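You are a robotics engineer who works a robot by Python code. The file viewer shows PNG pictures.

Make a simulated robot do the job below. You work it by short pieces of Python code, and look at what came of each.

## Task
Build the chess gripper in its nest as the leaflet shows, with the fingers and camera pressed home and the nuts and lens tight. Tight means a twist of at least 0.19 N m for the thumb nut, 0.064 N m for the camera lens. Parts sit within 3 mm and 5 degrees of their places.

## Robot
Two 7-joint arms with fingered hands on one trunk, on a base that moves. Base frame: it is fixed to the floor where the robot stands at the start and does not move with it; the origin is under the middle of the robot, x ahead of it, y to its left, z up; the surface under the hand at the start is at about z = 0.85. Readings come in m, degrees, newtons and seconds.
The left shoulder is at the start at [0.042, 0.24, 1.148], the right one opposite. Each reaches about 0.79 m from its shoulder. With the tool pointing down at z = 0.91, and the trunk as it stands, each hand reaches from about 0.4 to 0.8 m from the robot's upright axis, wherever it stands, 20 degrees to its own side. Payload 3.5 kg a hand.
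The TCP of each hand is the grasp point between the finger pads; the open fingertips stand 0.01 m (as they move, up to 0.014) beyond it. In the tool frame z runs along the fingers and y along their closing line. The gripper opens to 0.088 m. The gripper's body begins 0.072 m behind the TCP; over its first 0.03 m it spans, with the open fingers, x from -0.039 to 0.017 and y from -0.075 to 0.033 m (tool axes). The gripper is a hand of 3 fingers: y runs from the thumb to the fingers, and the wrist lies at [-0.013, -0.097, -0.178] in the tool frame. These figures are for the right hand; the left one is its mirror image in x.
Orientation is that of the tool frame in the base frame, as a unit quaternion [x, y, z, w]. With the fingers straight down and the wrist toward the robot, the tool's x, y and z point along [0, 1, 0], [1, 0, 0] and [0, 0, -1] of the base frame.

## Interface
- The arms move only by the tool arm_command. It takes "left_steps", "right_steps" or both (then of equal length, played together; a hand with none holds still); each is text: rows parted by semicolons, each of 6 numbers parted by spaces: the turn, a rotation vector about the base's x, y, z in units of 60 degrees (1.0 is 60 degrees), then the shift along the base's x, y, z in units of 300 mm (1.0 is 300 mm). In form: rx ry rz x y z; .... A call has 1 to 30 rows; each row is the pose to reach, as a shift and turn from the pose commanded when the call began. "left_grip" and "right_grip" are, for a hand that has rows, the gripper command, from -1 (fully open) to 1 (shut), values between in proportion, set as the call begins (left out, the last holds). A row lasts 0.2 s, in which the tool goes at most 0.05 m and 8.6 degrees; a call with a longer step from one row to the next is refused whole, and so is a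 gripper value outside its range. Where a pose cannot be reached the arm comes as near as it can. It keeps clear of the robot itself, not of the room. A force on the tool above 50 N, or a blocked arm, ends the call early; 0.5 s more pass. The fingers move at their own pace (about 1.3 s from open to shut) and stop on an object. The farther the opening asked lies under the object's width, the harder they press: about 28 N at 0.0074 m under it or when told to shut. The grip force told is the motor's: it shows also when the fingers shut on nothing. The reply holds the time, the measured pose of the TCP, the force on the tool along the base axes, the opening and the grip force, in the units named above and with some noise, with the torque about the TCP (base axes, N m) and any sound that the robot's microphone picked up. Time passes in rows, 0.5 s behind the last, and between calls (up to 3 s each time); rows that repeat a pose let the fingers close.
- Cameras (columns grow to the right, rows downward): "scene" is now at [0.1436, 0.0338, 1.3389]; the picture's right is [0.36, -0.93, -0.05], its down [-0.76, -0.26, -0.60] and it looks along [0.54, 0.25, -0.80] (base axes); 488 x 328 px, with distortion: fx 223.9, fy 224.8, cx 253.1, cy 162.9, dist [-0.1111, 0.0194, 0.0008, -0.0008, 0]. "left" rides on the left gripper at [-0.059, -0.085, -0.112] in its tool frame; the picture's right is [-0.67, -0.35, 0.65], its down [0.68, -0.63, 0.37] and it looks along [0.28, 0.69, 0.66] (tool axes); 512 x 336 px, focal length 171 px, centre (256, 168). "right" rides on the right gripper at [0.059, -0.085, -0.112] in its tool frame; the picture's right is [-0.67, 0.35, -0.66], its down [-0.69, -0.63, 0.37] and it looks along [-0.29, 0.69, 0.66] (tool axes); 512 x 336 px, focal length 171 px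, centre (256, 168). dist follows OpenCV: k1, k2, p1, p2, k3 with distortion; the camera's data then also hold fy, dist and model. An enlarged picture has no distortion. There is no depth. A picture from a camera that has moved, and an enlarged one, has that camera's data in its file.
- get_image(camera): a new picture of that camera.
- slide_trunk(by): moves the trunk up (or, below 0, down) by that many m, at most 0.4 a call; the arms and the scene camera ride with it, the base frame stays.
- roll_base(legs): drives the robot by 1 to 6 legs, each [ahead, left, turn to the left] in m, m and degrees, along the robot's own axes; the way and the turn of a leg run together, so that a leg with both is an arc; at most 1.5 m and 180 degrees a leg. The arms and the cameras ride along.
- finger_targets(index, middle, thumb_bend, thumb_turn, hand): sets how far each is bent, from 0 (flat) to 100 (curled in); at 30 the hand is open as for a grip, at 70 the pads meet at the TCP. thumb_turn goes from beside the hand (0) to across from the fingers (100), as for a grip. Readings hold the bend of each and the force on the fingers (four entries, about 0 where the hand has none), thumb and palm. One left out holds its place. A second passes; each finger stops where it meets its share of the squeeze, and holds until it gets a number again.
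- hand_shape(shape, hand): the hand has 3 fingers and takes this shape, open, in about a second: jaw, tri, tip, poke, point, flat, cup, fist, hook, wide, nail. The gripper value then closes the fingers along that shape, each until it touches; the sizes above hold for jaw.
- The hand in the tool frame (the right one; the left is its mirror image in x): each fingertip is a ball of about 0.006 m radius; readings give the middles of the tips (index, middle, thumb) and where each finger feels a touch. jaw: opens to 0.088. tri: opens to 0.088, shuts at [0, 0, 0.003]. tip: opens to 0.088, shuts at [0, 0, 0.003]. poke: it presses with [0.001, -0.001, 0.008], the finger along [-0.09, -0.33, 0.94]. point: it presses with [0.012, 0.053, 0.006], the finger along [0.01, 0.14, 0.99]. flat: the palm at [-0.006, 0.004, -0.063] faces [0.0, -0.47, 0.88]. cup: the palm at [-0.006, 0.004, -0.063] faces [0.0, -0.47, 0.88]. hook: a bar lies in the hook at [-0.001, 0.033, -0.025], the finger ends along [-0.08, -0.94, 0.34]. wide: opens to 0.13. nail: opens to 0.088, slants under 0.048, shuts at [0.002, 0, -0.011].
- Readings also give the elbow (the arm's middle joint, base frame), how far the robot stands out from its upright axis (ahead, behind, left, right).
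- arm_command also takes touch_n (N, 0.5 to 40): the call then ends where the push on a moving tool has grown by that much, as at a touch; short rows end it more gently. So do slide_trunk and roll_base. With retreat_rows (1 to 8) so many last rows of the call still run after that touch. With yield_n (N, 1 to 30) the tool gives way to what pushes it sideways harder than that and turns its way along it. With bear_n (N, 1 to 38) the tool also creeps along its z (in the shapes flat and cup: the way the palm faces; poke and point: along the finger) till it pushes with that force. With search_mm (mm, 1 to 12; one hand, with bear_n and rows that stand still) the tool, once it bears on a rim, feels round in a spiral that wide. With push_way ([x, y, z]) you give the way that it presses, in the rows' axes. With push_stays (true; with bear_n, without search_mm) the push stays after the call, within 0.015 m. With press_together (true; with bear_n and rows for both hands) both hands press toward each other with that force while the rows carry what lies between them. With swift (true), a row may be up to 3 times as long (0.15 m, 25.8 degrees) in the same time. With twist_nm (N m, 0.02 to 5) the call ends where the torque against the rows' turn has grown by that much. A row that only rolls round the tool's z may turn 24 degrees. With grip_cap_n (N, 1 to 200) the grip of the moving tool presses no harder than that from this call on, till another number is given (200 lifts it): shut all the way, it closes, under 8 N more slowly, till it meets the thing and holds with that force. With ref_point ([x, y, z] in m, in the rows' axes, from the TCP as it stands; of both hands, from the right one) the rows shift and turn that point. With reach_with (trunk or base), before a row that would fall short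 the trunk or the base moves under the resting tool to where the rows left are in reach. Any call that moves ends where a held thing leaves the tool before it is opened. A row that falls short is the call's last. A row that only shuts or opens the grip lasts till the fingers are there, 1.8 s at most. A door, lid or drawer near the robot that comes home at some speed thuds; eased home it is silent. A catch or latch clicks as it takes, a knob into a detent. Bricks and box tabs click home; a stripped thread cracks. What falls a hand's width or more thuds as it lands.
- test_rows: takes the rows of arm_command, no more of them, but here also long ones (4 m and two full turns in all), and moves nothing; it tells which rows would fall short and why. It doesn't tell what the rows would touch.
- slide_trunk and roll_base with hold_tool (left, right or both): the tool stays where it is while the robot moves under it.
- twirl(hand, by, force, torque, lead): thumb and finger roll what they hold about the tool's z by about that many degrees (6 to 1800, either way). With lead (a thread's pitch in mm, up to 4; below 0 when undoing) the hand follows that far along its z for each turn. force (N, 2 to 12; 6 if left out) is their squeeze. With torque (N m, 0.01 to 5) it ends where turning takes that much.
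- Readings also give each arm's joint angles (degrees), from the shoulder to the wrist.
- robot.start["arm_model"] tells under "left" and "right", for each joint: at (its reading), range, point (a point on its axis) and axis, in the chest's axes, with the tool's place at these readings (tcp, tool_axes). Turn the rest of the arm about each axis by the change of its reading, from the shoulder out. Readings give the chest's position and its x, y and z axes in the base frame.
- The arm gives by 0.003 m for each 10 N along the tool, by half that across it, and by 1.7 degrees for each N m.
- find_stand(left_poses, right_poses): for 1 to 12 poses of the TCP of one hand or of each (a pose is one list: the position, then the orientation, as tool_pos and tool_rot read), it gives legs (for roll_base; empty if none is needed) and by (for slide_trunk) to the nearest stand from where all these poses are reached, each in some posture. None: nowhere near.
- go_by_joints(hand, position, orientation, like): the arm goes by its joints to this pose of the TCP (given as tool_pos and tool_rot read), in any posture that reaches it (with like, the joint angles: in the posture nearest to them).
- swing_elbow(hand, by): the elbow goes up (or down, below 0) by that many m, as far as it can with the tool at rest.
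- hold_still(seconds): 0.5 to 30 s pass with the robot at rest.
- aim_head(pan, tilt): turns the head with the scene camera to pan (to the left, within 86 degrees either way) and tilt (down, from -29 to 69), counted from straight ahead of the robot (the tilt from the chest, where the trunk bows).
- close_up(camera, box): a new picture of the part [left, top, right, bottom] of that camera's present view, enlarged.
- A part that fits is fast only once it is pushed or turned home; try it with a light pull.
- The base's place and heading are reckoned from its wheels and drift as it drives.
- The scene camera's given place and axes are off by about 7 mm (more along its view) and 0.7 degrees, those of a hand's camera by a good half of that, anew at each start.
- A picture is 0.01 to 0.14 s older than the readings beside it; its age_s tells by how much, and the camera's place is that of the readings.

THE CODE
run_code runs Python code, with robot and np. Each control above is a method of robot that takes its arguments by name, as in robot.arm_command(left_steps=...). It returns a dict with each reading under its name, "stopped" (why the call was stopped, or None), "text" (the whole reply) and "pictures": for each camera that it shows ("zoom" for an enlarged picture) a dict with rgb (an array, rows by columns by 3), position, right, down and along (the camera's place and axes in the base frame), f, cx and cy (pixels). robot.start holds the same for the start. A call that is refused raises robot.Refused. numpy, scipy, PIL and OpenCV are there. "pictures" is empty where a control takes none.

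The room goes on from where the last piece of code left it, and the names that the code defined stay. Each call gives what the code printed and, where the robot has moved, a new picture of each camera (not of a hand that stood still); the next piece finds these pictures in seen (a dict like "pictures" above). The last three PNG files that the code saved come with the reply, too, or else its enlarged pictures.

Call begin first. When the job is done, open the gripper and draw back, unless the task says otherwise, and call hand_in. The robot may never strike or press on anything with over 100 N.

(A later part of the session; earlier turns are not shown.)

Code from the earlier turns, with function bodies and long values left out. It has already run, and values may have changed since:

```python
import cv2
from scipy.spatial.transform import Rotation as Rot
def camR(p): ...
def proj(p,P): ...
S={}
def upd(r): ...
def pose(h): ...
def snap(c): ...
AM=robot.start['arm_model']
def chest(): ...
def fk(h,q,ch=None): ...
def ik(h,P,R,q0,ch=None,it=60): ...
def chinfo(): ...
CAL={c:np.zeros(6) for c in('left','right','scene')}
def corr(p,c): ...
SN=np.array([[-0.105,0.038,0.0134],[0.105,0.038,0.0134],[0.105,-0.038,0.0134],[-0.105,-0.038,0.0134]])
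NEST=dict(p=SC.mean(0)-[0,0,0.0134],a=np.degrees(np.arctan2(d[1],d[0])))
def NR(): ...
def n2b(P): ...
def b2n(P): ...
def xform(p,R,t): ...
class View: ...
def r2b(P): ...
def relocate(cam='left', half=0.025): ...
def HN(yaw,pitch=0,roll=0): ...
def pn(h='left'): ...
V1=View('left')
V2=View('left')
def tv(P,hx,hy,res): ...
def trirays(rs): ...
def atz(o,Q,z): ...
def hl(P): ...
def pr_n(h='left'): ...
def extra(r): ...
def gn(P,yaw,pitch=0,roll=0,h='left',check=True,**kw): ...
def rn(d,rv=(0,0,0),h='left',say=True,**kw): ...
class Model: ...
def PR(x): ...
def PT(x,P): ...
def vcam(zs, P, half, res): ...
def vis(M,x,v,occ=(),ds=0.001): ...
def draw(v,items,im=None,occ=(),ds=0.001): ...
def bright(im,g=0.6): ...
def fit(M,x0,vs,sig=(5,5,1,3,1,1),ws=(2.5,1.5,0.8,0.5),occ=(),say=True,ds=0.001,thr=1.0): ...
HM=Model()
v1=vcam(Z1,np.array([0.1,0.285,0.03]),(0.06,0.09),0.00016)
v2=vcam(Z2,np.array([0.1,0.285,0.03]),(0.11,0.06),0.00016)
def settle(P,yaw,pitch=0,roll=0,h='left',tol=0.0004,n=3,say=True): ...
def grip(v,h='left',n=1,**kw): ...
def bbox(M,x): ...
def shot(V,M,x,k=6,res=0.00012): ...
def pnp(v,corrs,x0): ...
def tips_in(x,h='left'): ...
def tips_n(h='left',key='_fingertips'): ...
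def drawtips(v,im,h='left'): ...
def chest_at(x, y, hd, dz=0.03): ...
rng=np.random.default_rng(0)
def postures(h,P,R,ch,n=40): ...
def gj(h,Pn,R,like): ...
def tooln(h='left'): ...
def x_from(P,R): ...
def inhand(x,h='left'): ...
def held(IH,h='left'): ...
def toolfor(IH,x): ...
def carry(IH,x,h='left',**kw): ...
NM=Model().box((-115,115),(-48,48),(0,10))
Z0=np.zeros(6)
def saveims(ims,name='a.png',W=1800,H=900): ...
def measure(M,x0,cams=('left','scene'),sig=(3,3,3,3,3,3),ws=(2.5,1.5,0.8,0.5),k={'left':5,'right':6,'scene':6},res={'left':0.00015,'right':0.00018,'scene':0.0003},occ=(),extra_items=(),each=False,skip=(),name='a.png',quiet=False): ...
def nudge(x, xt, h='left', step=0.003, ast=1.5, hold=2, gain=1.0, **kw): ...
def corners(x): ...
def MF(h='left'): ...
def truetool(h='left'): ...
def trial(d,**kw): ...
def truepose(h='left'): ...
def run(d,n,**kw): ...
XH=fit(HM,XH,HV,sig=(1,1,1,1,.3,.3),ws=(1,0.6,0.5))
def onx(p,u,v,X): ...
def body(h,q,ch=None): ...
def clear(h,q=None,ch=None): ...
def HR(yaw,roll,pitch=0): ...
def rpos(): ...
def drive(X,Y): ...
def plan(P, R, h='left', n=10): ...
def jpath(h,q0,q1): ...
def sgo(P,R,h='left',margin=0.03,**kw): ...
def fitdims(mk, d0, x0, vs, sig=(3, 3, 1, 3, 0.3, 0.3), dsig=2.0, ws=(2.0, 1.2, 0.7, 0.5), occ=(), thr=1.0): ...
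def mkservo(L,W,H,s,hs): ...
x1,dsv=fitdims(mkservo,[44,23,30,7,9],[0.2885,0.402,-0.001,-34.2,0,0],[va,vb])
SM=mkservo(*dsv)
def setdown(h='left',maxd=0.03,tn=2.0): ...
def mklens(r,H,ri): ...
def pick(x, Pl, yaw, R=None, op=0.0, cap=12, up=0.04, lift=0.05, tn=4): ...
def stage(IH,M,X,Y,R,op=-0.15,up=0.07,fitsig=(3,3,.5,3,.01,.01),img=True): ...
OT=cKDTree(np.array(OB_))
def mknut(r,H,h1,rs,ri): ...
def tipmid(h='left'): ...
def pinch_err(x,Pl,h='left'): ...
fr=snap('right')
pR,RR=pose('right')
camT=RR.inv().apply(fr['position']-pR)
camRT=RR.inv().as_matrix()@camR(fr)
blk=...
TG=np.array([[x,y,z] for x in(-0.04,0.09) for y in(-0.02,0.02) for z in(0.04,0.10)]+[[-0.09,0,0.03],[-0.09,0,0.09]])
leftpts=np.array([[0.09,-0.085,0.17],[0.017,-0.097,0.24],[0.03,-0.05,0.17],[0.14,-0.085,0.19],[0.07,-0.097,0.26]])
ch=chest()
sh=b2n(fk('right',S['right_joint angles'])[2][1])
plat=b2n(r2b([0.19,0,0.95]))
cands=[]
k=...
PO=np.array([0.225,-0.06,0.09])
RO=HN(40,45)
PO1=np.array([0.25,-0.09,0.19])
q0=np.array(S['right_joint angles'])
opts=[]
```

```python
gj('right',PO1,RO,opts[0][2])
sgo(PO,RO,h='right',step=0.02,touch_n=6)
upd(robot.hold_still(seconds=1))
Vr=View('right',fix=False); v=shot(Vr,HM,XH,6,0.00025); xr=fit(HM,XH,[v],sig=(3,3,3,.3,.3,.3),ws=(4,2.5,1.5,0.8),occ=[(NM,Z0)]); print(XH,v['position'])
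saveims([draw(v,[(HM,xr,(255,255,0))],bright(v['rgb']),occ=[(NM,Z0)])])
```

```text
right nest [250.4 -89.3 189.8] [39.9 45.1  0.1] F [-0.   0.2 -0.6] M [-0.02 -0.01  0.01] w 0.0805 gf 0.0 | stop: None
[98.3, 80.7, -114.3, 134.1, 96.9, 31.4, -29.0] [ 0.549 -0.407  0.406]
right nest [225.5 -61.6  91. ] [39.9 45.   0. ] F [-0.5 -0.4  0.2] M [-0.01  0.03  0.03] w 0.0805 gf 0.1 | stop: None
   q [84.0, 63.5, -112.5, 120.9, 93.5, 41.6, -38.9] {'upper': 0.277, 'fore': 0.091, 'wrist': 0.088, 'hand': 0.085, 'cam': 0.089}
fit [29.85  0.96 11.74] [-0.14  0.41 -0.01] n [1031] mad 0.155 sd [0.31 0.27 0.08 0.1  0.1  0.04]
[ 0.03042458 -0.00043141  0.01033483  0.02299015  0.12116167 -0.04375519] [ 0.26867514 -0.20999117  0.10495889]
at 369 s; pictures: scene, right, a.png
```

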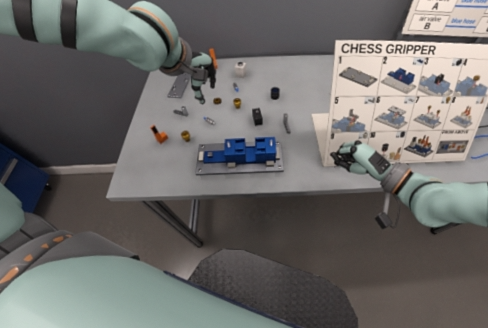

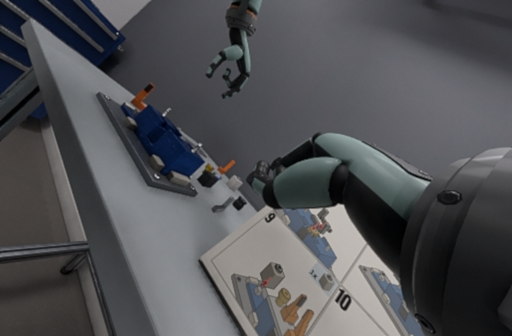

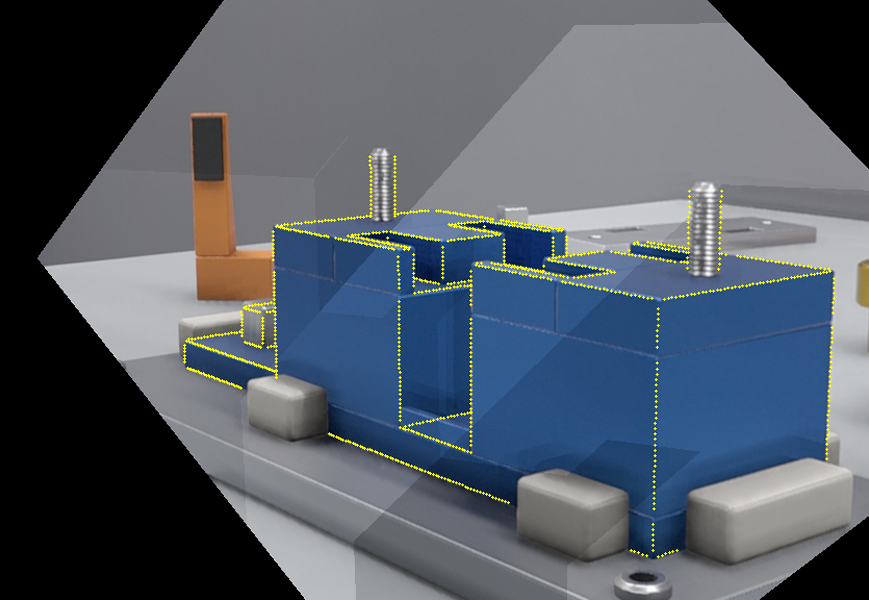

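```python
SN=SN-np.array([0.0004,-0.0004,0.0002]); NEST['p']=n2b([0.0004,-0.0004,0.0002]); ZN=np.array([-0.0004,0.0004,-0.0002,0,0,0])
XH=np.array([0.030,0,0.010,0,0,0])
def equal(z,f):
    H,W=z['rgb'].shape[:2]; jj,ii=np.mgrid[10:H-10:8,10:W-10:8]
    d=np.stack([(ii-z['cx'])/z['f'],(jj-z['cy'])/z['f'],np.ones_like(ii,float)],-1)@camR(z).T
    uv=proj(f,z['position']+d).astype(np.float32); ref=cv2.remap(np.ascontiguousarray(f['rgb']),uv[...,0],uv[...,1],cv2.INTER_LINEAR).astype(float)
    a=cv2.blur(z['rgb'].astype(np.float32),(6,6))[jj,ii]; m=(a.max(2)<245)&(ref.max(2)<245)
    g=ref[m].mean(0)/np.maximum(a[m].mean(0),1) if m.sum()>50 else np.ones(3)
    q=dict(z); q['rgb']=np.clip(z['rgb']*g,0,255).astype(np.uint8); return q
_cover=View.cover
def cover2(s,pts,k=6):
    f=s.full; return [equal(z,f) for z in _cover(s,pts,k)]
View.cover=cover2
PLACED=[]   # (model, pose) of what is built in, for hiding edges
def hview(cam,M,x0,k=6,res=None,say=True,hx=(-0.045,0.1)):
    res=res or {'left':0.00011,'right':0.0002,'scene':0.0003}[cam]
    V=View(cam,fix=(cam!='right'),half=0.006,quiet=True)
    B_=bbox(M,x0); HB_=np.array([[x,y,z] for x in hx for y in(-0.027,0.027) for z in(0.015,0.06)])
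    Z=V.cover(np.r_[B_,HB_],k)
    def mk(Z,B_,res):
        P=B_.mean(0); v=vcam(Z,P,0.002,res); uv=np.abs(proj(v,B_)-[v['cx'],v['cy']]).max(0)*res
        return vcam(Z,P,tuple(np.minimum(uv,0.11)),res)
    vh=mk(Z,HB_,max(res,0.00016)); occ=[(NM,ZN),(M,np.asarray(x0,float))]+PLACED
    good=cam!='right' and V.n>=3
    xh=fit(HM,XH,[vh],sig=(.6,.6,.3,.2,.1,.1) if good else (2,2,2,.2,.15,.15),ws=(1.2,0.7,0.5) if good else (3.5,2,1.2,0.7,0.5),occ=occ,say=False)
    if say: print(' ',cam,'n',getattr(V,'n',0),'housing at',((xh-XH)[:3]*1e3).round(2),xh[3:].round(2))
    Ri=PR(xh).inv(); t=XH[:3]-Ri.apply(xh[:3]); Z=[xform(z,Ri,t) for z in Z]
    v=mk(Z,B_,res); v['Z']=Z; v['V']=V; return v
def meas(M,x0,cams=('left','right'),sig=(2,2,2,3,3,3),ws=(2.5,1.5,0.8,0.5),each=False,say=False,items=(),g=0.55,occ=None,name='a.png',hx=(-0.045,0.1)):
    x0=np.asarray(x0,float); occ=[(HM,XH)]+PLACED if occ is None else occ
    vs=[hview(c_,M,x0,say=say,hx=hx) for c_ in cams]
    if each:
        for v in vs: fit(M,x0,[v],sig,ws,occ)
    x=fit(M,x0,vs,sig,ws,occ); ims=[]
    for v in vs:
        im=draw(v,[(M,x,(255,255,0))],bright(v['rgb'],g),occ=occ)
        for M2,x2_ in items: im=draw(v,[(M2,x2_,(0,255,0))],im,occ=[(M,x)]+[o for o in occ if o[0] is not M2])
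        ims.append(im)
    saveims(ims,name,H=640); globals()['LASTV']=vs; return x
# left arm to a good posture over the servo
xs=np.array([0.0532,0.137,0,-80.4,0,0])
sgo([0.03,0.10,0.12],HN(-20)); 
V1=View('left'); v1=shot(V1,SM,xs,6,0.0001)
sgo([0.05,0.11,0.09],HN(9.6),grip=-0.35)
V2=View('left'); v2=shot(V2,SM,xs,6,0.0001)
xs,dsv=fitdims(mkservo,[44,23.5,30,7,10],xs,[v1,v2],sig=(3,3,.3,3,.1,.1)); SM=mkservo(*dsv)
saveims([draw(v,[(SM,xs,(255,255,0))],bright(v['rgb'],0.45)) for v in(v1,v2)])
```

```text
Traceback (most recent call last):
  File "code80", line 43, in <module>
    sgo([0.03,0.10,0.12],HN(-20));
    ~~~^^^^^^^^^^^^^^^^^^^^^^^^^^
  File "code61", line 8, in sgo
    r=goto(h,n2b(P),R,quiet=True,**kw); pr_n(h); print('   q',S[h+'_joint angles'],clear(h)); return r
  File "code27", line 4, in goto
    if not t.startswith('every'): raise RuntimeError('not in reach: '+t)
                                  ^^^^^^^^^^^^^^^^^^^^^^^^^^^^^^^^^^^^^^
RuntimeError: not in reach: left hand would fall short: row 3 (row 3: joint 1, 2 at its end (1 is at the shoulder); short by 0.03 m and 0.0 degrees; another posture of the arm reaches the last pose; with reach_with the robot looks for a place from which the rows are in reach)
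left fingertips at the last pose, as now bent (base frame): [[0.388, 0.181, 0.965], [0.359, 0.187, 1.009], [0.336, 0.179, 0.967]]
at 369 s; pictures: scene
```

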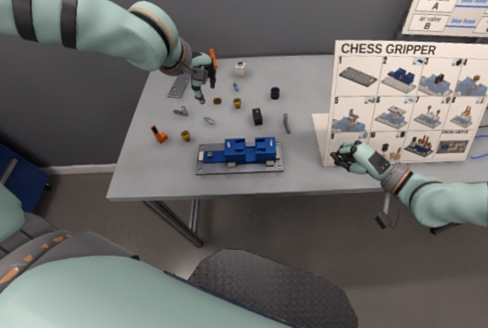

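```python
def repost(P,R,like,h='left',margin=0.05):
    q0=np.array(S[h+'_joint angles']); q1,ok=ik(h,n2b(P),R,like); w=jpath(h,q0,q1)
    zmin=min(b2n(fk(h,q0+(q1-q0)*t)[0])[2] for t in np.linspace(0,1,21)); print(ok,q1.round(0),w,round(zmin,3))
    if not ok or min(w.values())<margin or zmin<0.12: raise RuntimeError('path')
    return gj(h,P,R,q1)
for m,q,el in postures('left',n2b([0.03,0,0.05]),HN(0),chest(),40)[:10]: print(round(m),q.round(0),b2n(el).round(2))
repost([-0.03,0.08,0.19],HN(-20),[40,65,-35,115,85,-85,65])
```

```text
16 [  17.   -7.  -14.  128.   22. -135.   75.] [-0.11 -0.26  0.03]
16 [  17.   -5.  -15.  128.   26. -137.   78.] [-0.12 -0.26  0.03]
16 [  22.    8.  -21.  128.   45. -148.  101.] [-0.17 -0.21  0.04]
9 [ 124.   37. -138.  129. -151.   69.  -46.] [-0.11 -0.04  0.48]
9 [ 23.  12. -23. 128. 106. 150. 163.] [-0.18 -0.19  0.04]
8 [ 15. -15. -10. 128. 101. 127. 151.] [-0.08 -0.29  0.04]
6 [ 127.   34. -141.  129. -150.   64.  -40.] [-0.09 -0.05  0.49]
6 [ 114.   45. -127.  130.   70.  -80.  166.] [-0.15 -0.02  0.45]
5 [ 115.   45. -128.  130.   70.  -79.  167.] [-0.15 -0.02  0.45]
5 [  14.  -18.   -9.  128.    8. -125.   58.] [-0.07 -0.3   0.04]
True [  57.   72.  -35.  126.   92. -105.   95.] {'upper': 0.242, 'fore': 0.242, 'wrist': 0.248, 'hand': 0.215, 'cam': 0.243, 'tcp': 0.251} 0.185
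left nest [-30.5  79.9 190.2] [-20.  -0.   0.] F [-0.5 -0.2  0.4] M [ 0.01 -0.02 -0.02] w 0.0391 gf 0.0 | stop: None
[58.4, 73.3, -37.0, 126.8, 92.2, -104.0, 95.9] [-0.352 -0.057  0.308]
at 372 s; pictures: scene, left
```

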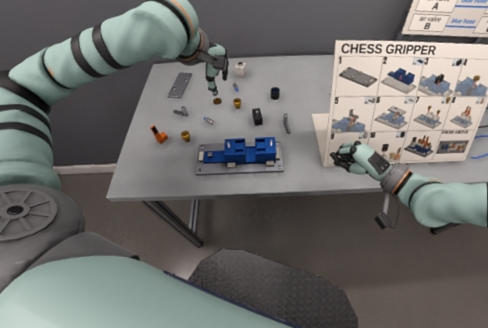

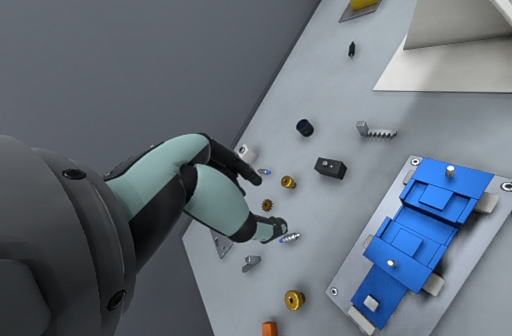

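```python
def best_margin(P,R,ch,h='left'):
    out=[]
    for sd in ([40,50,-35,115,70,-110,80],[60,50,-60,115,80,-100,100],[25,25,-25,115,50,-120,70],[30,60,-20,110,110,-90,0]):
        q,ok=ik(h,n2b(P),R,sd,ch)
        if ok:
            rg=np.array(AM[h]['range']); el=b2n(fk(h,q,ch)[2][3])
            if el[2]>0.13: out.append(round(np.minimum(q-rg[:,0],rg[:,1]-q).min()))
    return max(out) if out else -1
for X_,Y_,hd,dz in [(0.02,-0.45,0,0.03),(0.02,-0.52,0,0.03),(0.02,-0.52,0,0.08),(0.10,-0.52,0,0.03),(0.10,-0.54,0,0.08),(0.16,-0.52,0,0.05),(0.1,-0.50,10,0.05),(0.1,-0.47,21,0.05)]:
    b=n2b([X_,Y_,0]); ch=chest_at(b[0],b[1],hd,dz)
    print(X_,Y_,hd,dz,[best_margin(P,HN(y),ch) for P,y in [([0.03,0,0.04],0),([0.03,0,0.12],0),([-0.08,0,0.05],0),([0.083,0,0.09],-30),([0.03,0,0.09],-90),([0.053,0.137,0.02],10),([-0.08,0.228,0.005],-20),([-0.005,0.195,0.02],-30),([-0.175,0.178,0.03],-30),([0.135,0.13,0.03],-90),([0.115,0.235,0.02],-30)]])
```

```text
0.02 -0.45 0 0.03 [16, 11, 4, 17, 26, 45, 61, 56, 48, 58, 57]
0.02 -0.52 0 0.03 [29, 24, 18, 30, 42, 61, 56, 64, 69, 35, -1]
0.02 -0.52 0 0.08 [38, 30, 26, 38, 49, 56, 37, 49, 63, -1, -1]
0.1 -0.52 0 0.03 [21, 16, 16, 22, 39, 57, 56, 68, 67, 51, 38]
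0.1 -0.54 0 0.08 [33, 27, 28, 33, 51, 66, 16, 44, 47, -1, -1]
0.16 -0.52 0 0.05 [21, 15, 20, 21, 41, 56, 47, 63, 55, 51, 39]
0.1 -0.5 10 0.05 [29, 23, 22, 29, 46, 59, 41, 55, 60, 28, -1]
0.1 -0.47 21 0.05 [33, 27, 25, 34, 50, 46, 31, 48, 55, -1, -1]
at 372 s; pictures: none, as the robot has not moved
```

```python
def drive(X,Y,**kw):
    d=NR().apply([*(np.array([X,Y])-rpos()),0]); d=Rot.from_euler('z',-S['robot x, y, heading'][2],degrees=True).apply(d)
    r=upd(robot.roll_base(legs=[[float(d[0]),float(d[1]),float(-S['robot x, y, heading'][2])]],**kw)); print('robot',rpos().round(3),S['robot x, y, heading'],'stop:',r['stopped']); extra(r); return r
drive(0.06,-0.52,hold_tool='right'); pr_n('right'); pr_n()
r=upd(robot.slide_trunk(by=0.02,hold_tool='right')); chinfo(); pr_n('right')
sgo([0.0,0.06,0.15],HN(-20),hold=2); relocate(half=0.015)
xs=np.array([0.0532,0.137,0,-80.4,0,0])
V1=View('left'); v1=shot(V1,SM,xs,6,0.0001)
sgo([0.045,0.11,0.09],HN(9.6),grip=-0.35)
V2=View('left'); v2=shot(V2,SM,xs,6,0.0001)
xs,dsv=fitdims(mkservo,[44,23.5,30,7,10],xs,[v1,v2],sig=(3,3,.3,3,.1,.1)); SM=mkservo(*dsv)
saveims([draw(v,[(SM,xs,(255,255,0))],bright(v['rgb'],0.45)) for v in(v1,v2)])
```

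```text
robot [ 0.062 -0.523] [-0.2044, -0.0778, -0.2] stop: None
right nest [225.1 -61.4  88.6] [39.7 45.   0.1] F [0.7 0.2 0.3] M [-0.01  0.   -0.04] w 0.0805 gf 0.0 | stop: None
left nest [ 14.1   8.2 191.1] [-20.4  -0.   -0.2] F [-0.7 -0.2  0.1] M [-0.01  0.    0.02] w 0.0391 gf 0.1 | stop: None
chest [-0.1993 -0.0772  1.192 ] bow 5.5 [-0.269, 0.186] [-0.2044, -0.0778, -0.2] [0.518, 0.255, 0.557, 0.442]
right nest [224.8 -60.8  88.8] [39.7 44.7  0.2] F [ 0.1 -0.7  0.2] M [ 0.01 -0.01  0.02] w 0.0805 gf 0.1 | stop: None
left nest [  0.9  58.9 150.3] [-20.    0.1   0.1] F [ 0.6  0.2 -0.5] M [-0.01  0.04  0.01] w 0.0391 gf 0.0 | stop: None
   q [58.1, 73.8, -49.8, 115.4, 78.8, -84.1, 84.0] {'upper': 0.267, 'fore': 0.252, 'wrist': 0.219, 'hand': 0.182, 'cam': 0.219}
nest moved [-0.  -0.8  0. ] 0.02 n 3 scale 0.9968 {'p': array([0.25845399, 0.17181675, 0.8502    ]), 'a': np.float64(-68.39701719360501)}
left screws [(0, [0.4, -0.1]), (1, [-0.3, 0.1]), (2, [-0.3, 0.2])] corr [ 0.3 -0.2  0.7] [-0.02 -0.01  0.05] res px 0.31
left nest [ 43.9 109.2  89.1] [ 9.5 -0.2 -0.1] F [-1.  -0.   0.3] M [0.   0.   0.04] w 0.06 gf 0.1 | stop: None
   q [64.9, 54.1, -59.8, 95.7, 72.7, -102.6, 117.8] {'upper': 0.226, 'fore': 0.141, 'wrist': 0.133, 'hand': 0.123, 'cam': 0.089}
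left screws [(0, [3.1, -1.1]), (1, [2.2, -1.2])] corr [-2.   1.1  0.6] [-0.02 -0.07  0.  ] res px 0.04
fitdims [ 52.41 137.54   0.12] [-80.71   0.01   0.  ] dims [43.19 23.67 29.38  6.55  9.92] sd [0.24 0.1  0.3  0.25 0.38] mad 0.092
at 380 s; pictures: scene, left, a.png
```

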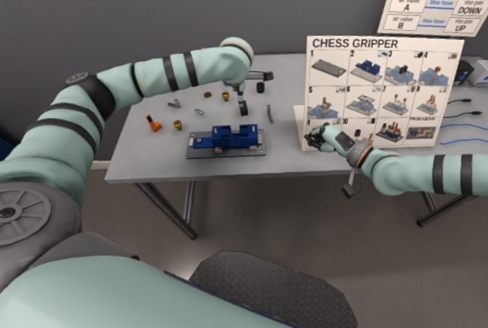

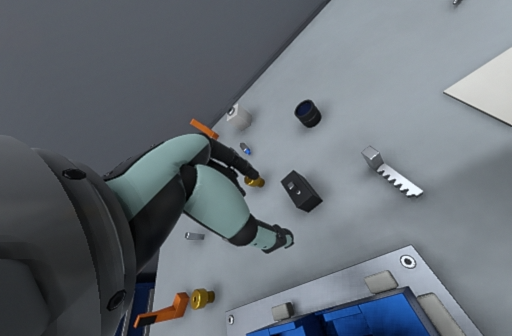

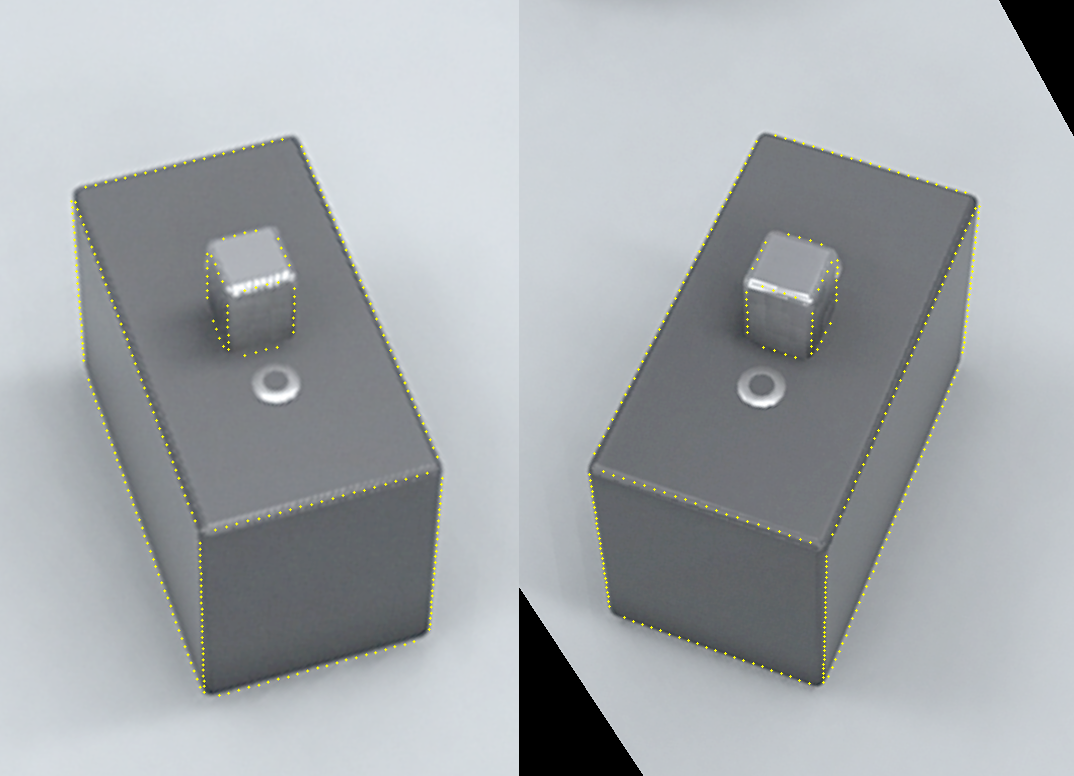

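```python
def pinch(M,x,Pl,R,op,cap=12,up=0.035,lift=0.04,tn=3,tol=0.0008,sig=(2,2,.7,2,.01,.01),g=0.5,ztol=0.0015,close=True):
    x=np.asarray(x,float); G=PT(x,np.asarray(Pl,float))-(NR().inv()*R).apply([0,-0.001,0.0025])
    sgo(G+[0,0,up],R,grip=op,hold=2)
    V=View('left',fix=False); v=shot(V,M,x,6,0.0001); x=fit(M,x,[v],sig=(3,3,1)+tuple(sig[3:]),ws=(3.5,2,1.2,0.7,0.5))
    e=pinch_err(x,Pl); r=rn(e,step=0.004,touch_n=tn,say=False)
    if r['stopped']: pr_n(); raise RuntimeError('touched on the way down')
    for i in range(6):
        V=View('left',fix=False); v=shot(V,M,x,6,0.0001); x=fit(M,x,[v],sig=sig,say=False)
        e=pinch_err(x,Pl); et=tooln()[1].inv().apply(e); print('err tool',(et*1e3).round(1))
        if abs(et[0])<tol and abs(et[1])<0.0015 and abs(et[2])<ztol: break
        rn(e*0.8,hold=1,say=False)
    if not close:
        saveims([drawtips(v,draw(v,[(M,x,(255,255,0))],bright(v['rgb'],g)))],H=600); return x
    grip(1,n=4,grip_cap_n=cap); print(S.get('left_touch'))
    V=View('left',fix=False); v=shot(V,M,x,6,0.0001); x=fit(M,x,[v],sig=(2,2,.4,4,2,2)); IH=inhand(x)
    if lift:
        rn([0,0,lift],step=0.006,hold=2); print(S.get('left_touch'))
        x0=held(IH); V=View('left',fix=False); v=shot(V,M,x0,6,0.0001); x=fit(M,x0,[v],sig=(1.5,1.5,.7,3,3,3)); IH=inhand(x)
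    saveims([draw(v,[(M,x,(255,255,0))],bright(v['rgb'],g))],'b.png',H=600)
    return IH
SM=mkservo(43.6,23.7,29.8,6.7,10)
IH=pinch(SM,xs,[0,0,0.021],HN(xs[3]+90),-0.35,cap=14)
```

```text
left nest [ 53.3 138.1  60.5] [9.3 0.2 0.4] F [ 0.7 -0.4  0.2] M [-0.   -0.01  0.  ] w 0.06 gf 0.1 | stop: None
   q [64.5, 48.9, -60.7, 84.9, 66.5, -95.3, 111.1] {'upper': 0.21, 'fore': 0.115, 'wrist': 0.119, 'hand': 0.094, 'cam': 0.068}
fit [ 53.91 136.46  -1.17] [-79.94   0.01   0.01] n [289] mad 0.088 sd [0.24 0.25 0.52 0.29 0.01 0.01]
err tool [ 0.7  0.2 -0.5]
left nest [ 53.6 137.9  21.6] [9.3 0.2 0.4] F [ 0.4 -0.9  0.1] M [-0.01 -0.04 -0.02] w 0.0376 gf 13.9 | stop: None
    ["left joints allow a turn about the tool's z of: [110.0, -70.0]"]
   bend [52.0, 99.0, 54.0, 100.0] ff [13.5, 0.0, 0.1, 0.0, 13.5, 0.0] tips [[0.1, 26.1, 3.6], [7.3, -2.9, -47.8], [0.3, -25.0, 2.7]]
[[-0.0003, 0.0229, 0.0034], None, [0.0004, -0.0212, 0.0036]]
fit [ 52.69 137.82  -1.54] [-80.56  -0.06   0.94] n [249] mad 0.078 sd [0.24 0.37 0.32 0.34 0.49 0.36]
left nest [ 53.5 137.5  62. ] [9.3 0.2 0.4] F [-0.1  0.1 -1.5] M [-0.03 -0.01 -0.02] w 0.0374 gf 14.0 | stop: None
    ["left joints allow a turn about the tool's z of: [120.0, -60.0]"]
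[[-0.0001, 0.0236, 0.0027], None, [-0.0004, -0.0214, 0.0017]]
fit [ 53.97 138.73  38.77] [-80.34  -0.06   0.84] n [254] mad 0.072 sd [0.26 0.39 0.4  0.32 0.46 0.34]
at 388 s; pictures: scene, left, b.png
```

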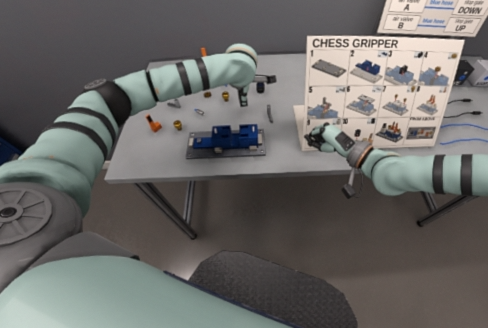

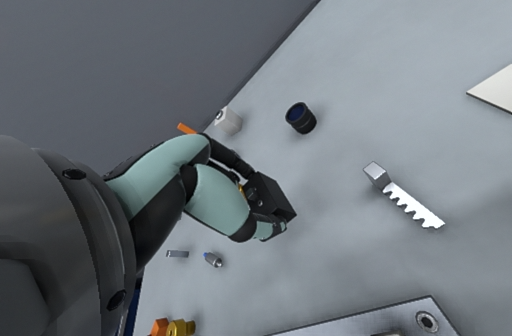

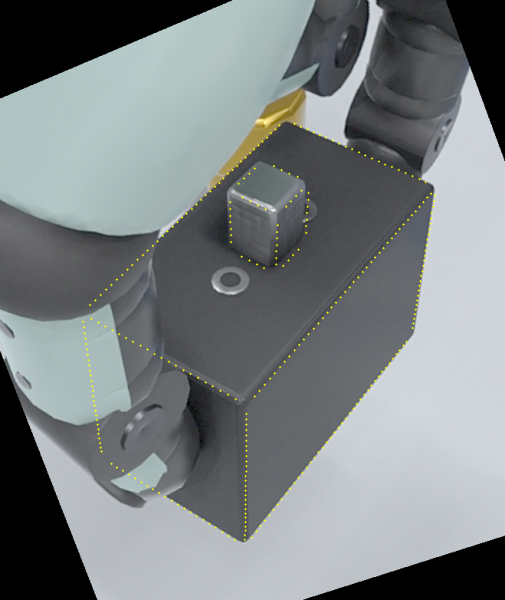

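```python
def carry(IH,x,h='left',**kw):
    P,R=toolfor(IH,x); return sgo(b2n(P),R,h=h,**kw)
carry(IH,[0.045,0.10,0.075,-88,0,0],step=0.02)
carry(IH,[0.03,0.0,0.075,-90,0,0],step=0.02)
carry(IH,[0.03,0.0,0.064,-90,0,0],step=0.005,hold=2)
x=meas(SM,held(IH),each=True,say=True,g=0.45); print(held(IH))
```

```text
left nest [44.3 98.1 95.8] [ 1.8 -0.  -0.6] F [ 0.6 -0.4 -1.5] M [-0.04  0.03 -0.01] w 0.0374 gf 14.6 | stop: None
   q [63.3, 56.9, -58.7, 100.0, 71.0, -97.4, 110.3] {'upper': 0.229, 'fore': 0.158, 'wrist': 0.143, 'hand': 0.129, 'cam': 0.108}
left nest [27.9 -0.8 98.2] [-0.1  0.3 -0.6] F [ 0.2 -0.3 -0.5] M [ 0.01 -0.   -0.03] w 0.0374 gf 14.5 | stop: None
   q [59.2, 63.9, -60.3, 124.3, 74.3, -109.2, 128.5] {'upper': 0.235, 'fore': 0.22, 'wrist': 0.17, 'hand': 0.131, 'cam': 0.183}
left nest [30.6  1.3 87.8] [-0.6  0.4 -0.6] F [ 0.3 -0.6 -0.8] M [ 0.01  0.01 -0.01] w 0.0374 gf 14.5 | stop: None
   q [58.0, 63.1, -60.7, 123.5, 72.1, -107.8, 127.5] {'upper': 0.228, 'fore': 0.209, 'wrist': 0.16, 'hand': 0.12, 'cam': 0.178}
  left n 4 housing at [-0.05  0.19 -0.02] [-0.04 -0.03  0.  ]
  right n 0 housing at [ 0.9   0.51 -0.08] [-0.16  0.12  0.02]
fit [32.65  1.73 65.19] [-89.98   0.16   1.25] n [79] mad 0.125 sd [0.51 0.82 0.88 0.91 0.71 0.79]
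fit [33.22  3.31 67.01] [-90.18   0.36  -1.66] n [201] mad 0.09 sd [0.99 0.8  0.11 2.52 0.33 0.52]
fit [35.64  0.59 67.16] [-88.92   0.26  -2.08] n [89, 207] mad 0.122 sd [0.32 0.22 0.08 1.14 0.27 0.44]
[  0.03168292   0.00246071   0.06458672 -90.22939202   0.28342818  -0.10143585]
at 391 s; pictures: scene, left, a.png
```

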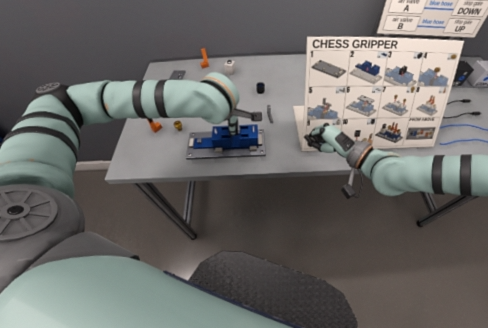

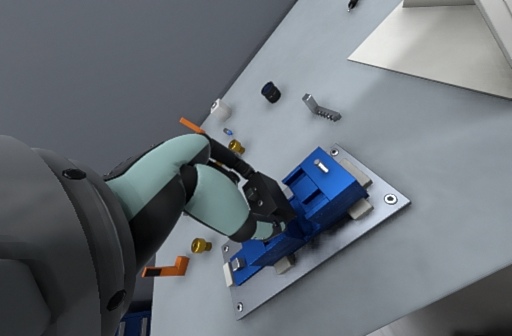

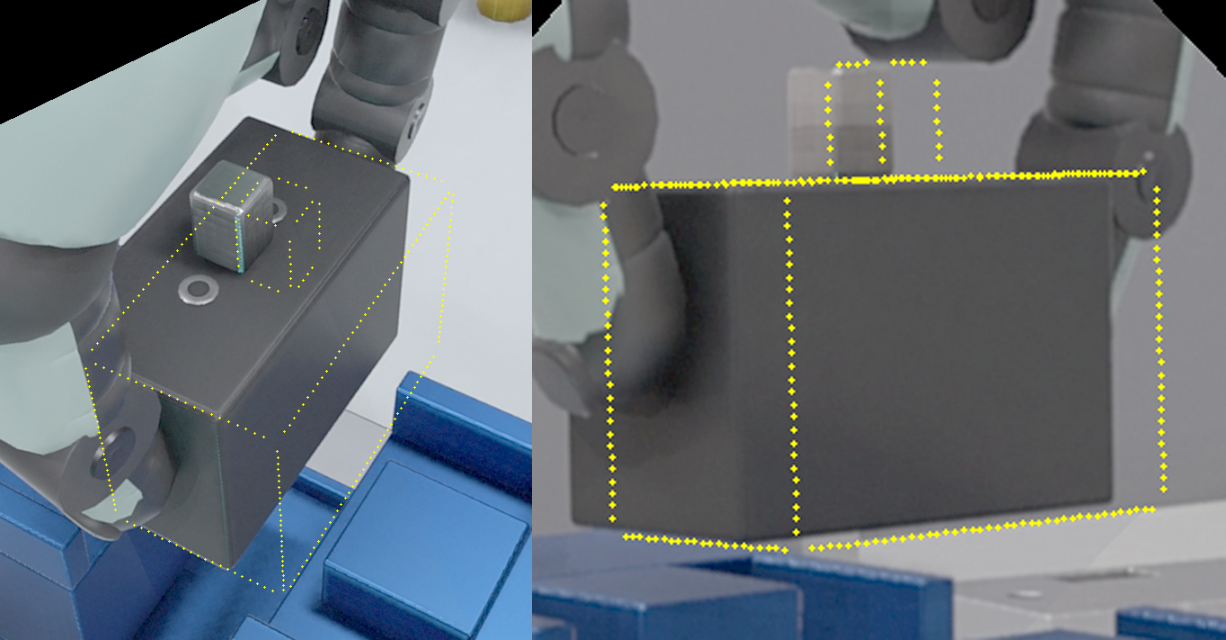

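```python
def viewcorr(v):
    V=v['V']; f0=xform(corr(V.raw,CAL[V.cam]),V.Ri,V.t); z=v['Z'][0]
    dR=Rot.from_matrix(camR(z)@camR(f0).T); return dR,z['position']-dR.apply(f0['position'])
def xapply(dR,t,x): return x_from(dR.apply(x[:3])+t,dR*PR(x))
def recrop(v,M,x):
    B_=bbox(M,x); P=B_.mean(0); res=v['res']; w=vcam(v['Z'],P,0.002,res); uv=np.abs(proj(w,B_)-[w['cx'],w['cy']]).max(0)*res
    w=vcam(v['Z'],P,tuple(np.minimum(uv+0.002,0.11)),res); w['Z']=v['Z']; w['V']=v['V']; return w
HOLD={}
def mheld(M=None,cams=('left','right'),sig=(1.2,1.2,1.2,2,2,2),ws=(1.5,1.0,0.7,0.5),each=False,say=False,items=(),g=0.55,name='a.png',hx=(-0.045,0.1),update=True,occ=None):
    M=M or HOLD['M']; xr=held(HOLD['IH']); occ=[(HM,XH)]+PLACED if occ is None else occ
    vl=hview('left',M,xr,say=say,hx=hx); dR,t=viewcorr(vl); x0=xapply(dR,t,xr)
    vs=[recrop(vl,M,x0)]+[hview(c_,M,x0,say=say,hx=hx) for c_ in cams if c_!='left']
    if each:
        print('guess',(x0[:3]*1e3).round(2),x0[3:].round(2))
        for v in vs: fit(M,x0,[v],sig,ws,occ)
    x=fit(M,x0,vs,sig,ws,occ); ims=[]
    if update: HOLD['IH']=inhand(xapply(dR.inv(),-dR.inv().apply(t),x))
    for v in vs:
        im=draw(v,[(M,x,(255,255,0))],bright(v['rgb'],g),occ=occ)
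        for M2,x2_ in items: im=draw(v,[(M2,x2_,(0,255,0))],im,occ=[(M,x)]+[o for o in occ if o[0] is not M2])
        ims.append(im)
    saveims(ims,name,H=640); globals()['LASTV']=vs; HOLD['x']=x; HOLD['off']=x[:3]-held(HOLD['IH'])[:3]; return x
HOLD.update(M=SM,IH=IH)
x=mheld(each=True,say=True,g=0.45,ws=(2.5,1.5,1,0.6))
```

```text
left n 4 housing at [-0.05  0.19 -0.03] [-0.04 -0.03  0.  ]
  right n 0 housing at [ 0.91  0.5  -0.07] [-0.15  0.12  0.02]
guess [30.44  3.41 65.1 ] [-90.14   0.31  -0.09]
fit [28.41  1.86 65.42] [-90.94   0.48  -1.09] n [254] mad 0.041 sd [0.23 0.53 0.48 0.3  0.48 0.31]
fit [30.86  4.46 67.  ] [-90.     0.52  -2.22] n [214] mad 0.158 sd [0.86 0.71 0.09 1.92 0.3  0.48]
fit [28.99  0.61 67.03] [-90.71   0.17  -0.96] n [247, 252] mad 0.138 sd [0.13 0.17 0.1  0.27 0.28 0.28]
at 391 s; pictures: a.png
```

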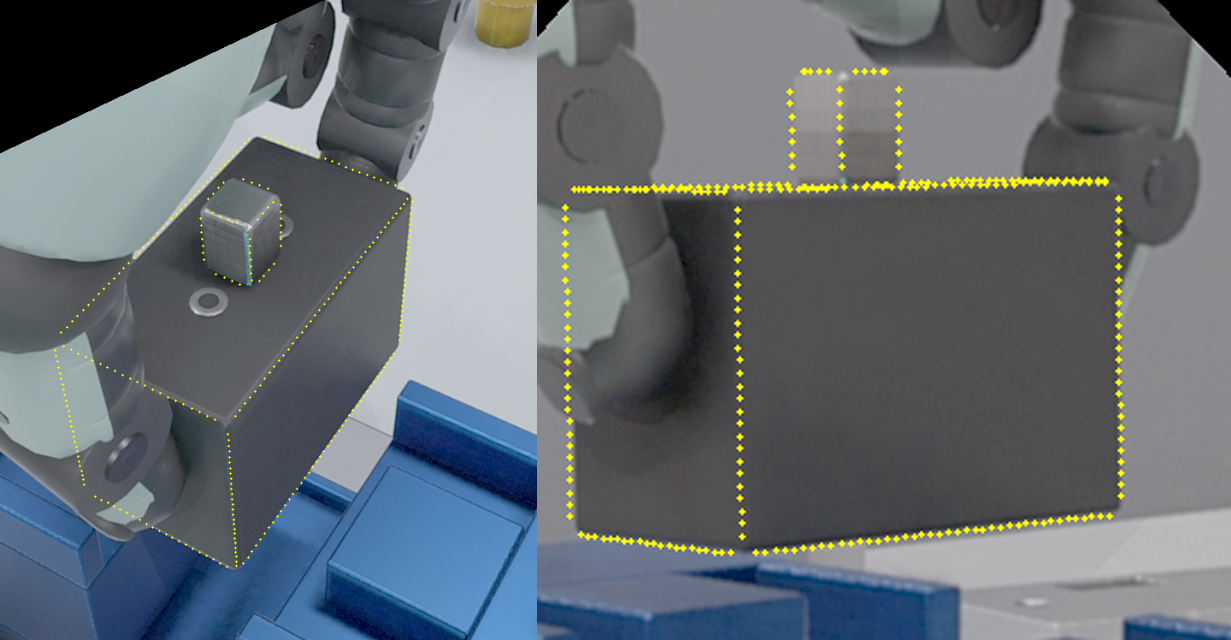

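```python
SM=mkservo(43.3,23.4,29.5,6.7,10); HOLD['M']=SM
def align(xt,tol=0.0004,ztol=0.001,atol=0.8,n=6,gain=1.0,**kw):
    x=HOLD['x']; xt=np.asarray(xt,float)
    for i in range(n):
        if i and np.abs(x[:2]-xt[:2]).max()<tol and abs(x[2]-xt[2])<ztol and np.abs(x[3:]-xt[3:]).max()<atol: break
        tgt=xt.copy(); small=np.abs(x[3:]-xt[3:])<atol*0.5; tgt[3:][small]=x[3:][small]
        nudge(x,tgt,say=False,gain=gain if i==0 else 0.7,hold=2); x=mheld(**kw)
    print('F',MF()); return x
x=align([0.03,0,0.0605,-90,0,0],g=0.45,n=4)
r=rn([0,0,-0.016],step=0.001,touch_n=2); x=mheld(g=0.45)
```

```text
fit [30.52 -2.13 61.25] [-90.45  -0.04  -1.57] n [133, 177] mad 0.124 sd [0.15 0.41 0.1  0.55 0.33 0.38]
fit [30.38  1.58 60.86] [-90.35   0.19   1.39] n [250, 245] mad 0.08 sd [0.13 0.17 0.08 0.31 0.26 0.28]
fit [29.22  0.54 60.65] [-90.01   0.05   0.  ] n [254, 225] mad 0.081 sd [0.13 0.17 0.11 0.26 0.28 0.3 ]
fit [30.79 -0.92 62.35] [-90.1    0.46   0.52] n [235, 146] mad 0.118 sd [0.15 0.23 0.18 0.31 0.43 0.33]
F [-0.4  0.3 -0.9]
left nest [30.3  1.3 64.8] [0.3 0.1 0.7] F [-0.6 -0.2 -0.5] M [0.   0.   0.04] w 0.0374 gf 13.9 | stop: None
    ["left joints allow a turn about the tool's z of: [320.0, -30.0]"]
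fit [30.04  0.52 43.93] [-90.38   0.3    0.57] n [193, 182] mad 0.1 sd [0.23 0.23 0.1  0.35 0.3  0.4 ]
at 398 s; pictures: scene, left, a.png
```

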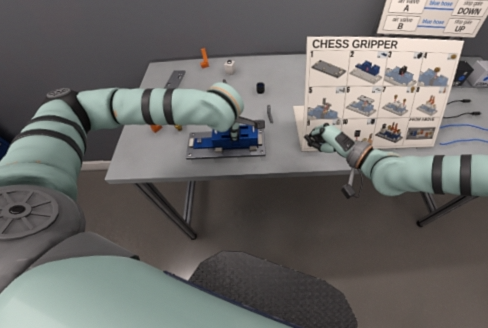

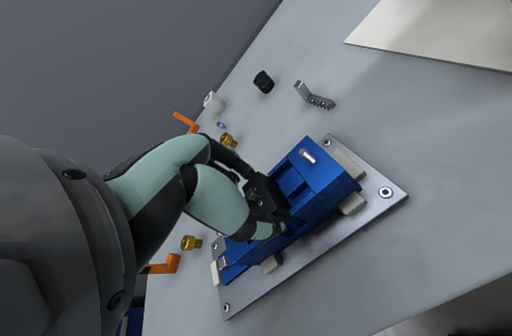

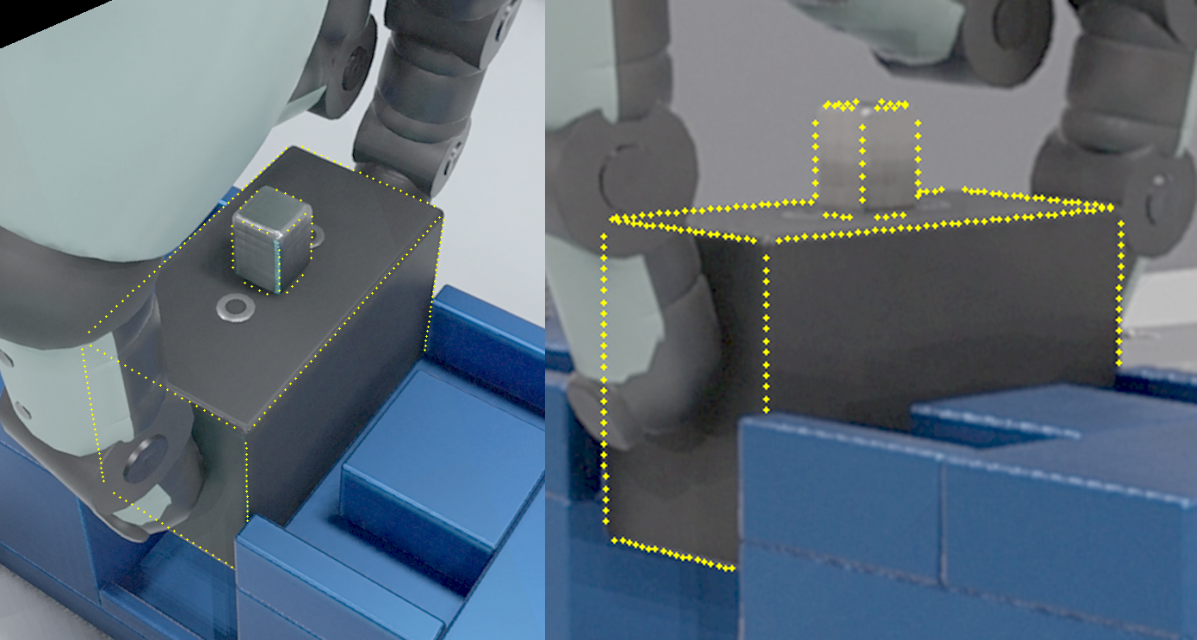

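```python
r=rn([0,-0.0004,-0.020],step=0.002,touch_n=3); x=mheld(g=0.45)
r=rn([0,-x[1],-0.010],step=0.001,touch_n=3); x=mheld(g=0.45); print(S.get('left_touch'))
```

```text
left nest [30.2  0.  46.4] [0.3 0.1 0.7] F [-0.1 -0.3 -1.1] M [0.02 0.03 0.01] w 0.0373 gf 14.0 | stop: None
    ["left joints allow a turn about the tool's z of: [320.0, -30.0]"]
fit [31.03 -1.26 26.12] [-89.87   0.1    0.17] n [137, 61] mad 0.114 sd [0.47 0.34 0.26 0.65 0.5  0.78]
left nest [31.2 -0.6 39.1] [0.3 0.1 0.6] F [ 0.  -0.4  0.8] M [ 0.03 -0.01 -0.05] w 0.0373 gf 14.1 | stop: stopped in row 10 (left hand): the force on the tool changed by as much as was asked; the commanded pose now lies on the row's line, as far along as the tool got
    ["left joints allow a turn about the tool's z of: [320.0, -30.0]", "stopped in row 10 (left hand): the force on the tool changed by as much as was asked; the commanded pose now lies on the row's line, as far along as the tool got"]
fit [30.84 -0.69 18.15] [-89.44  -0.01  -0.22] n [143, 36] mad 0.096 sd [0.54 0.32 0.28 0.71 0.5  0.82]
[[-0.0005, 0.0235, 0.0033], None, [0.0006, -0.0217, 0.0012]]
at 403 s; pictures: scene, left, a.png
```

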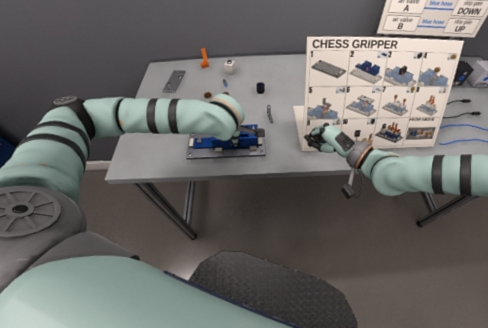

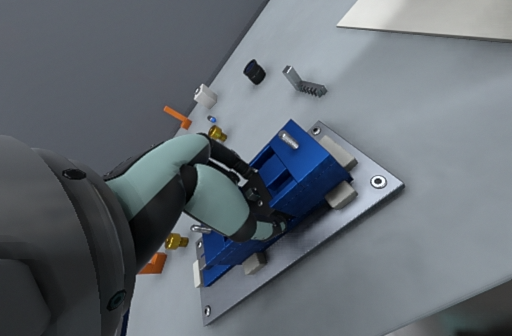

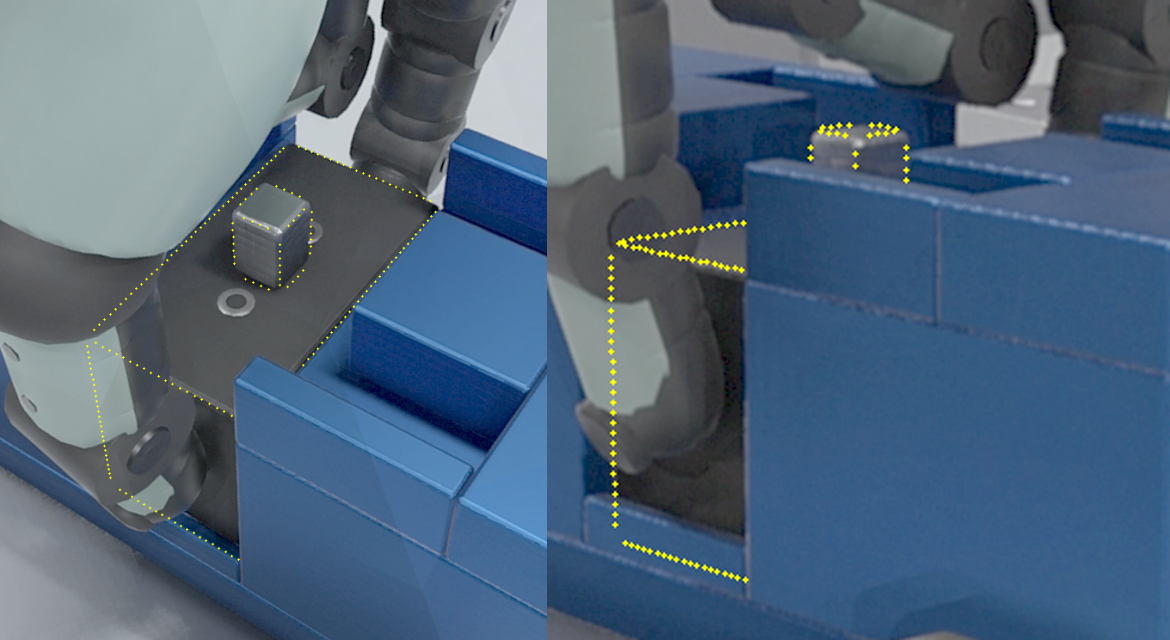

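```python
grip(-0.35,n=2)
rn([0,0,0.05],step=0.005,touch_n=4)
HM.box((-12.6,12.6),(22.6,25),(8,12)).box((-12.6,12.6),(-22.6,-25),(8,12))
XS=meas(SM,[0.0305,-0.0005,0.018,-90,0,0],sig=(1,1,.5,1,.5,.5),ws=(1.5,1,0.6),g=0.45,say=True)
```

```text
left nest [30.9 -0.7 39.4] [0.3 0.3 0.8] F [ 1.3 -0.8  3.1] M [ 0.1   0.06 -0.05] w 0.0603 gf 0.0 | stop: None
    ["left joints allow a turn about the tool's z of: [320.0, -30.0]"]
   bend [42.0, 91.0, 42.0, 100.0] ff [0.0, 3.1, 0.2, 0.0, 0.0, 0.0] tips [[0.7, 35.8, 3.0], [7.1, -3.1, -37.5], [0.7, -37.0, 1.6]]
left nest [30.3  0.4 88. ] [0.3 0.1 0.7] F [ 0.9  0.5 -1. ] M [ 0.03  0.04 -0.03] w 0.0604 gf 0.0 | stop: None
    ["left joints allow a turn about the tool's z of: [190.0, -30.0]"]
  left n 4 housing at [-0.02  0.17 -0.08] [-0.05 -0.   -0.01]
  right n 0 housing at [ 0.89  0.65 -0.12] [-0.14  0.13  0.02]
fit [30.5  -0.28 17.83] [-89.85   0.11   0.13] n [177, 77] mad 0.127 sd [0.24 0.22 0.18 0.5  0.36 0.4 ]
at 407 s; pictures: scene, left, a.png
```

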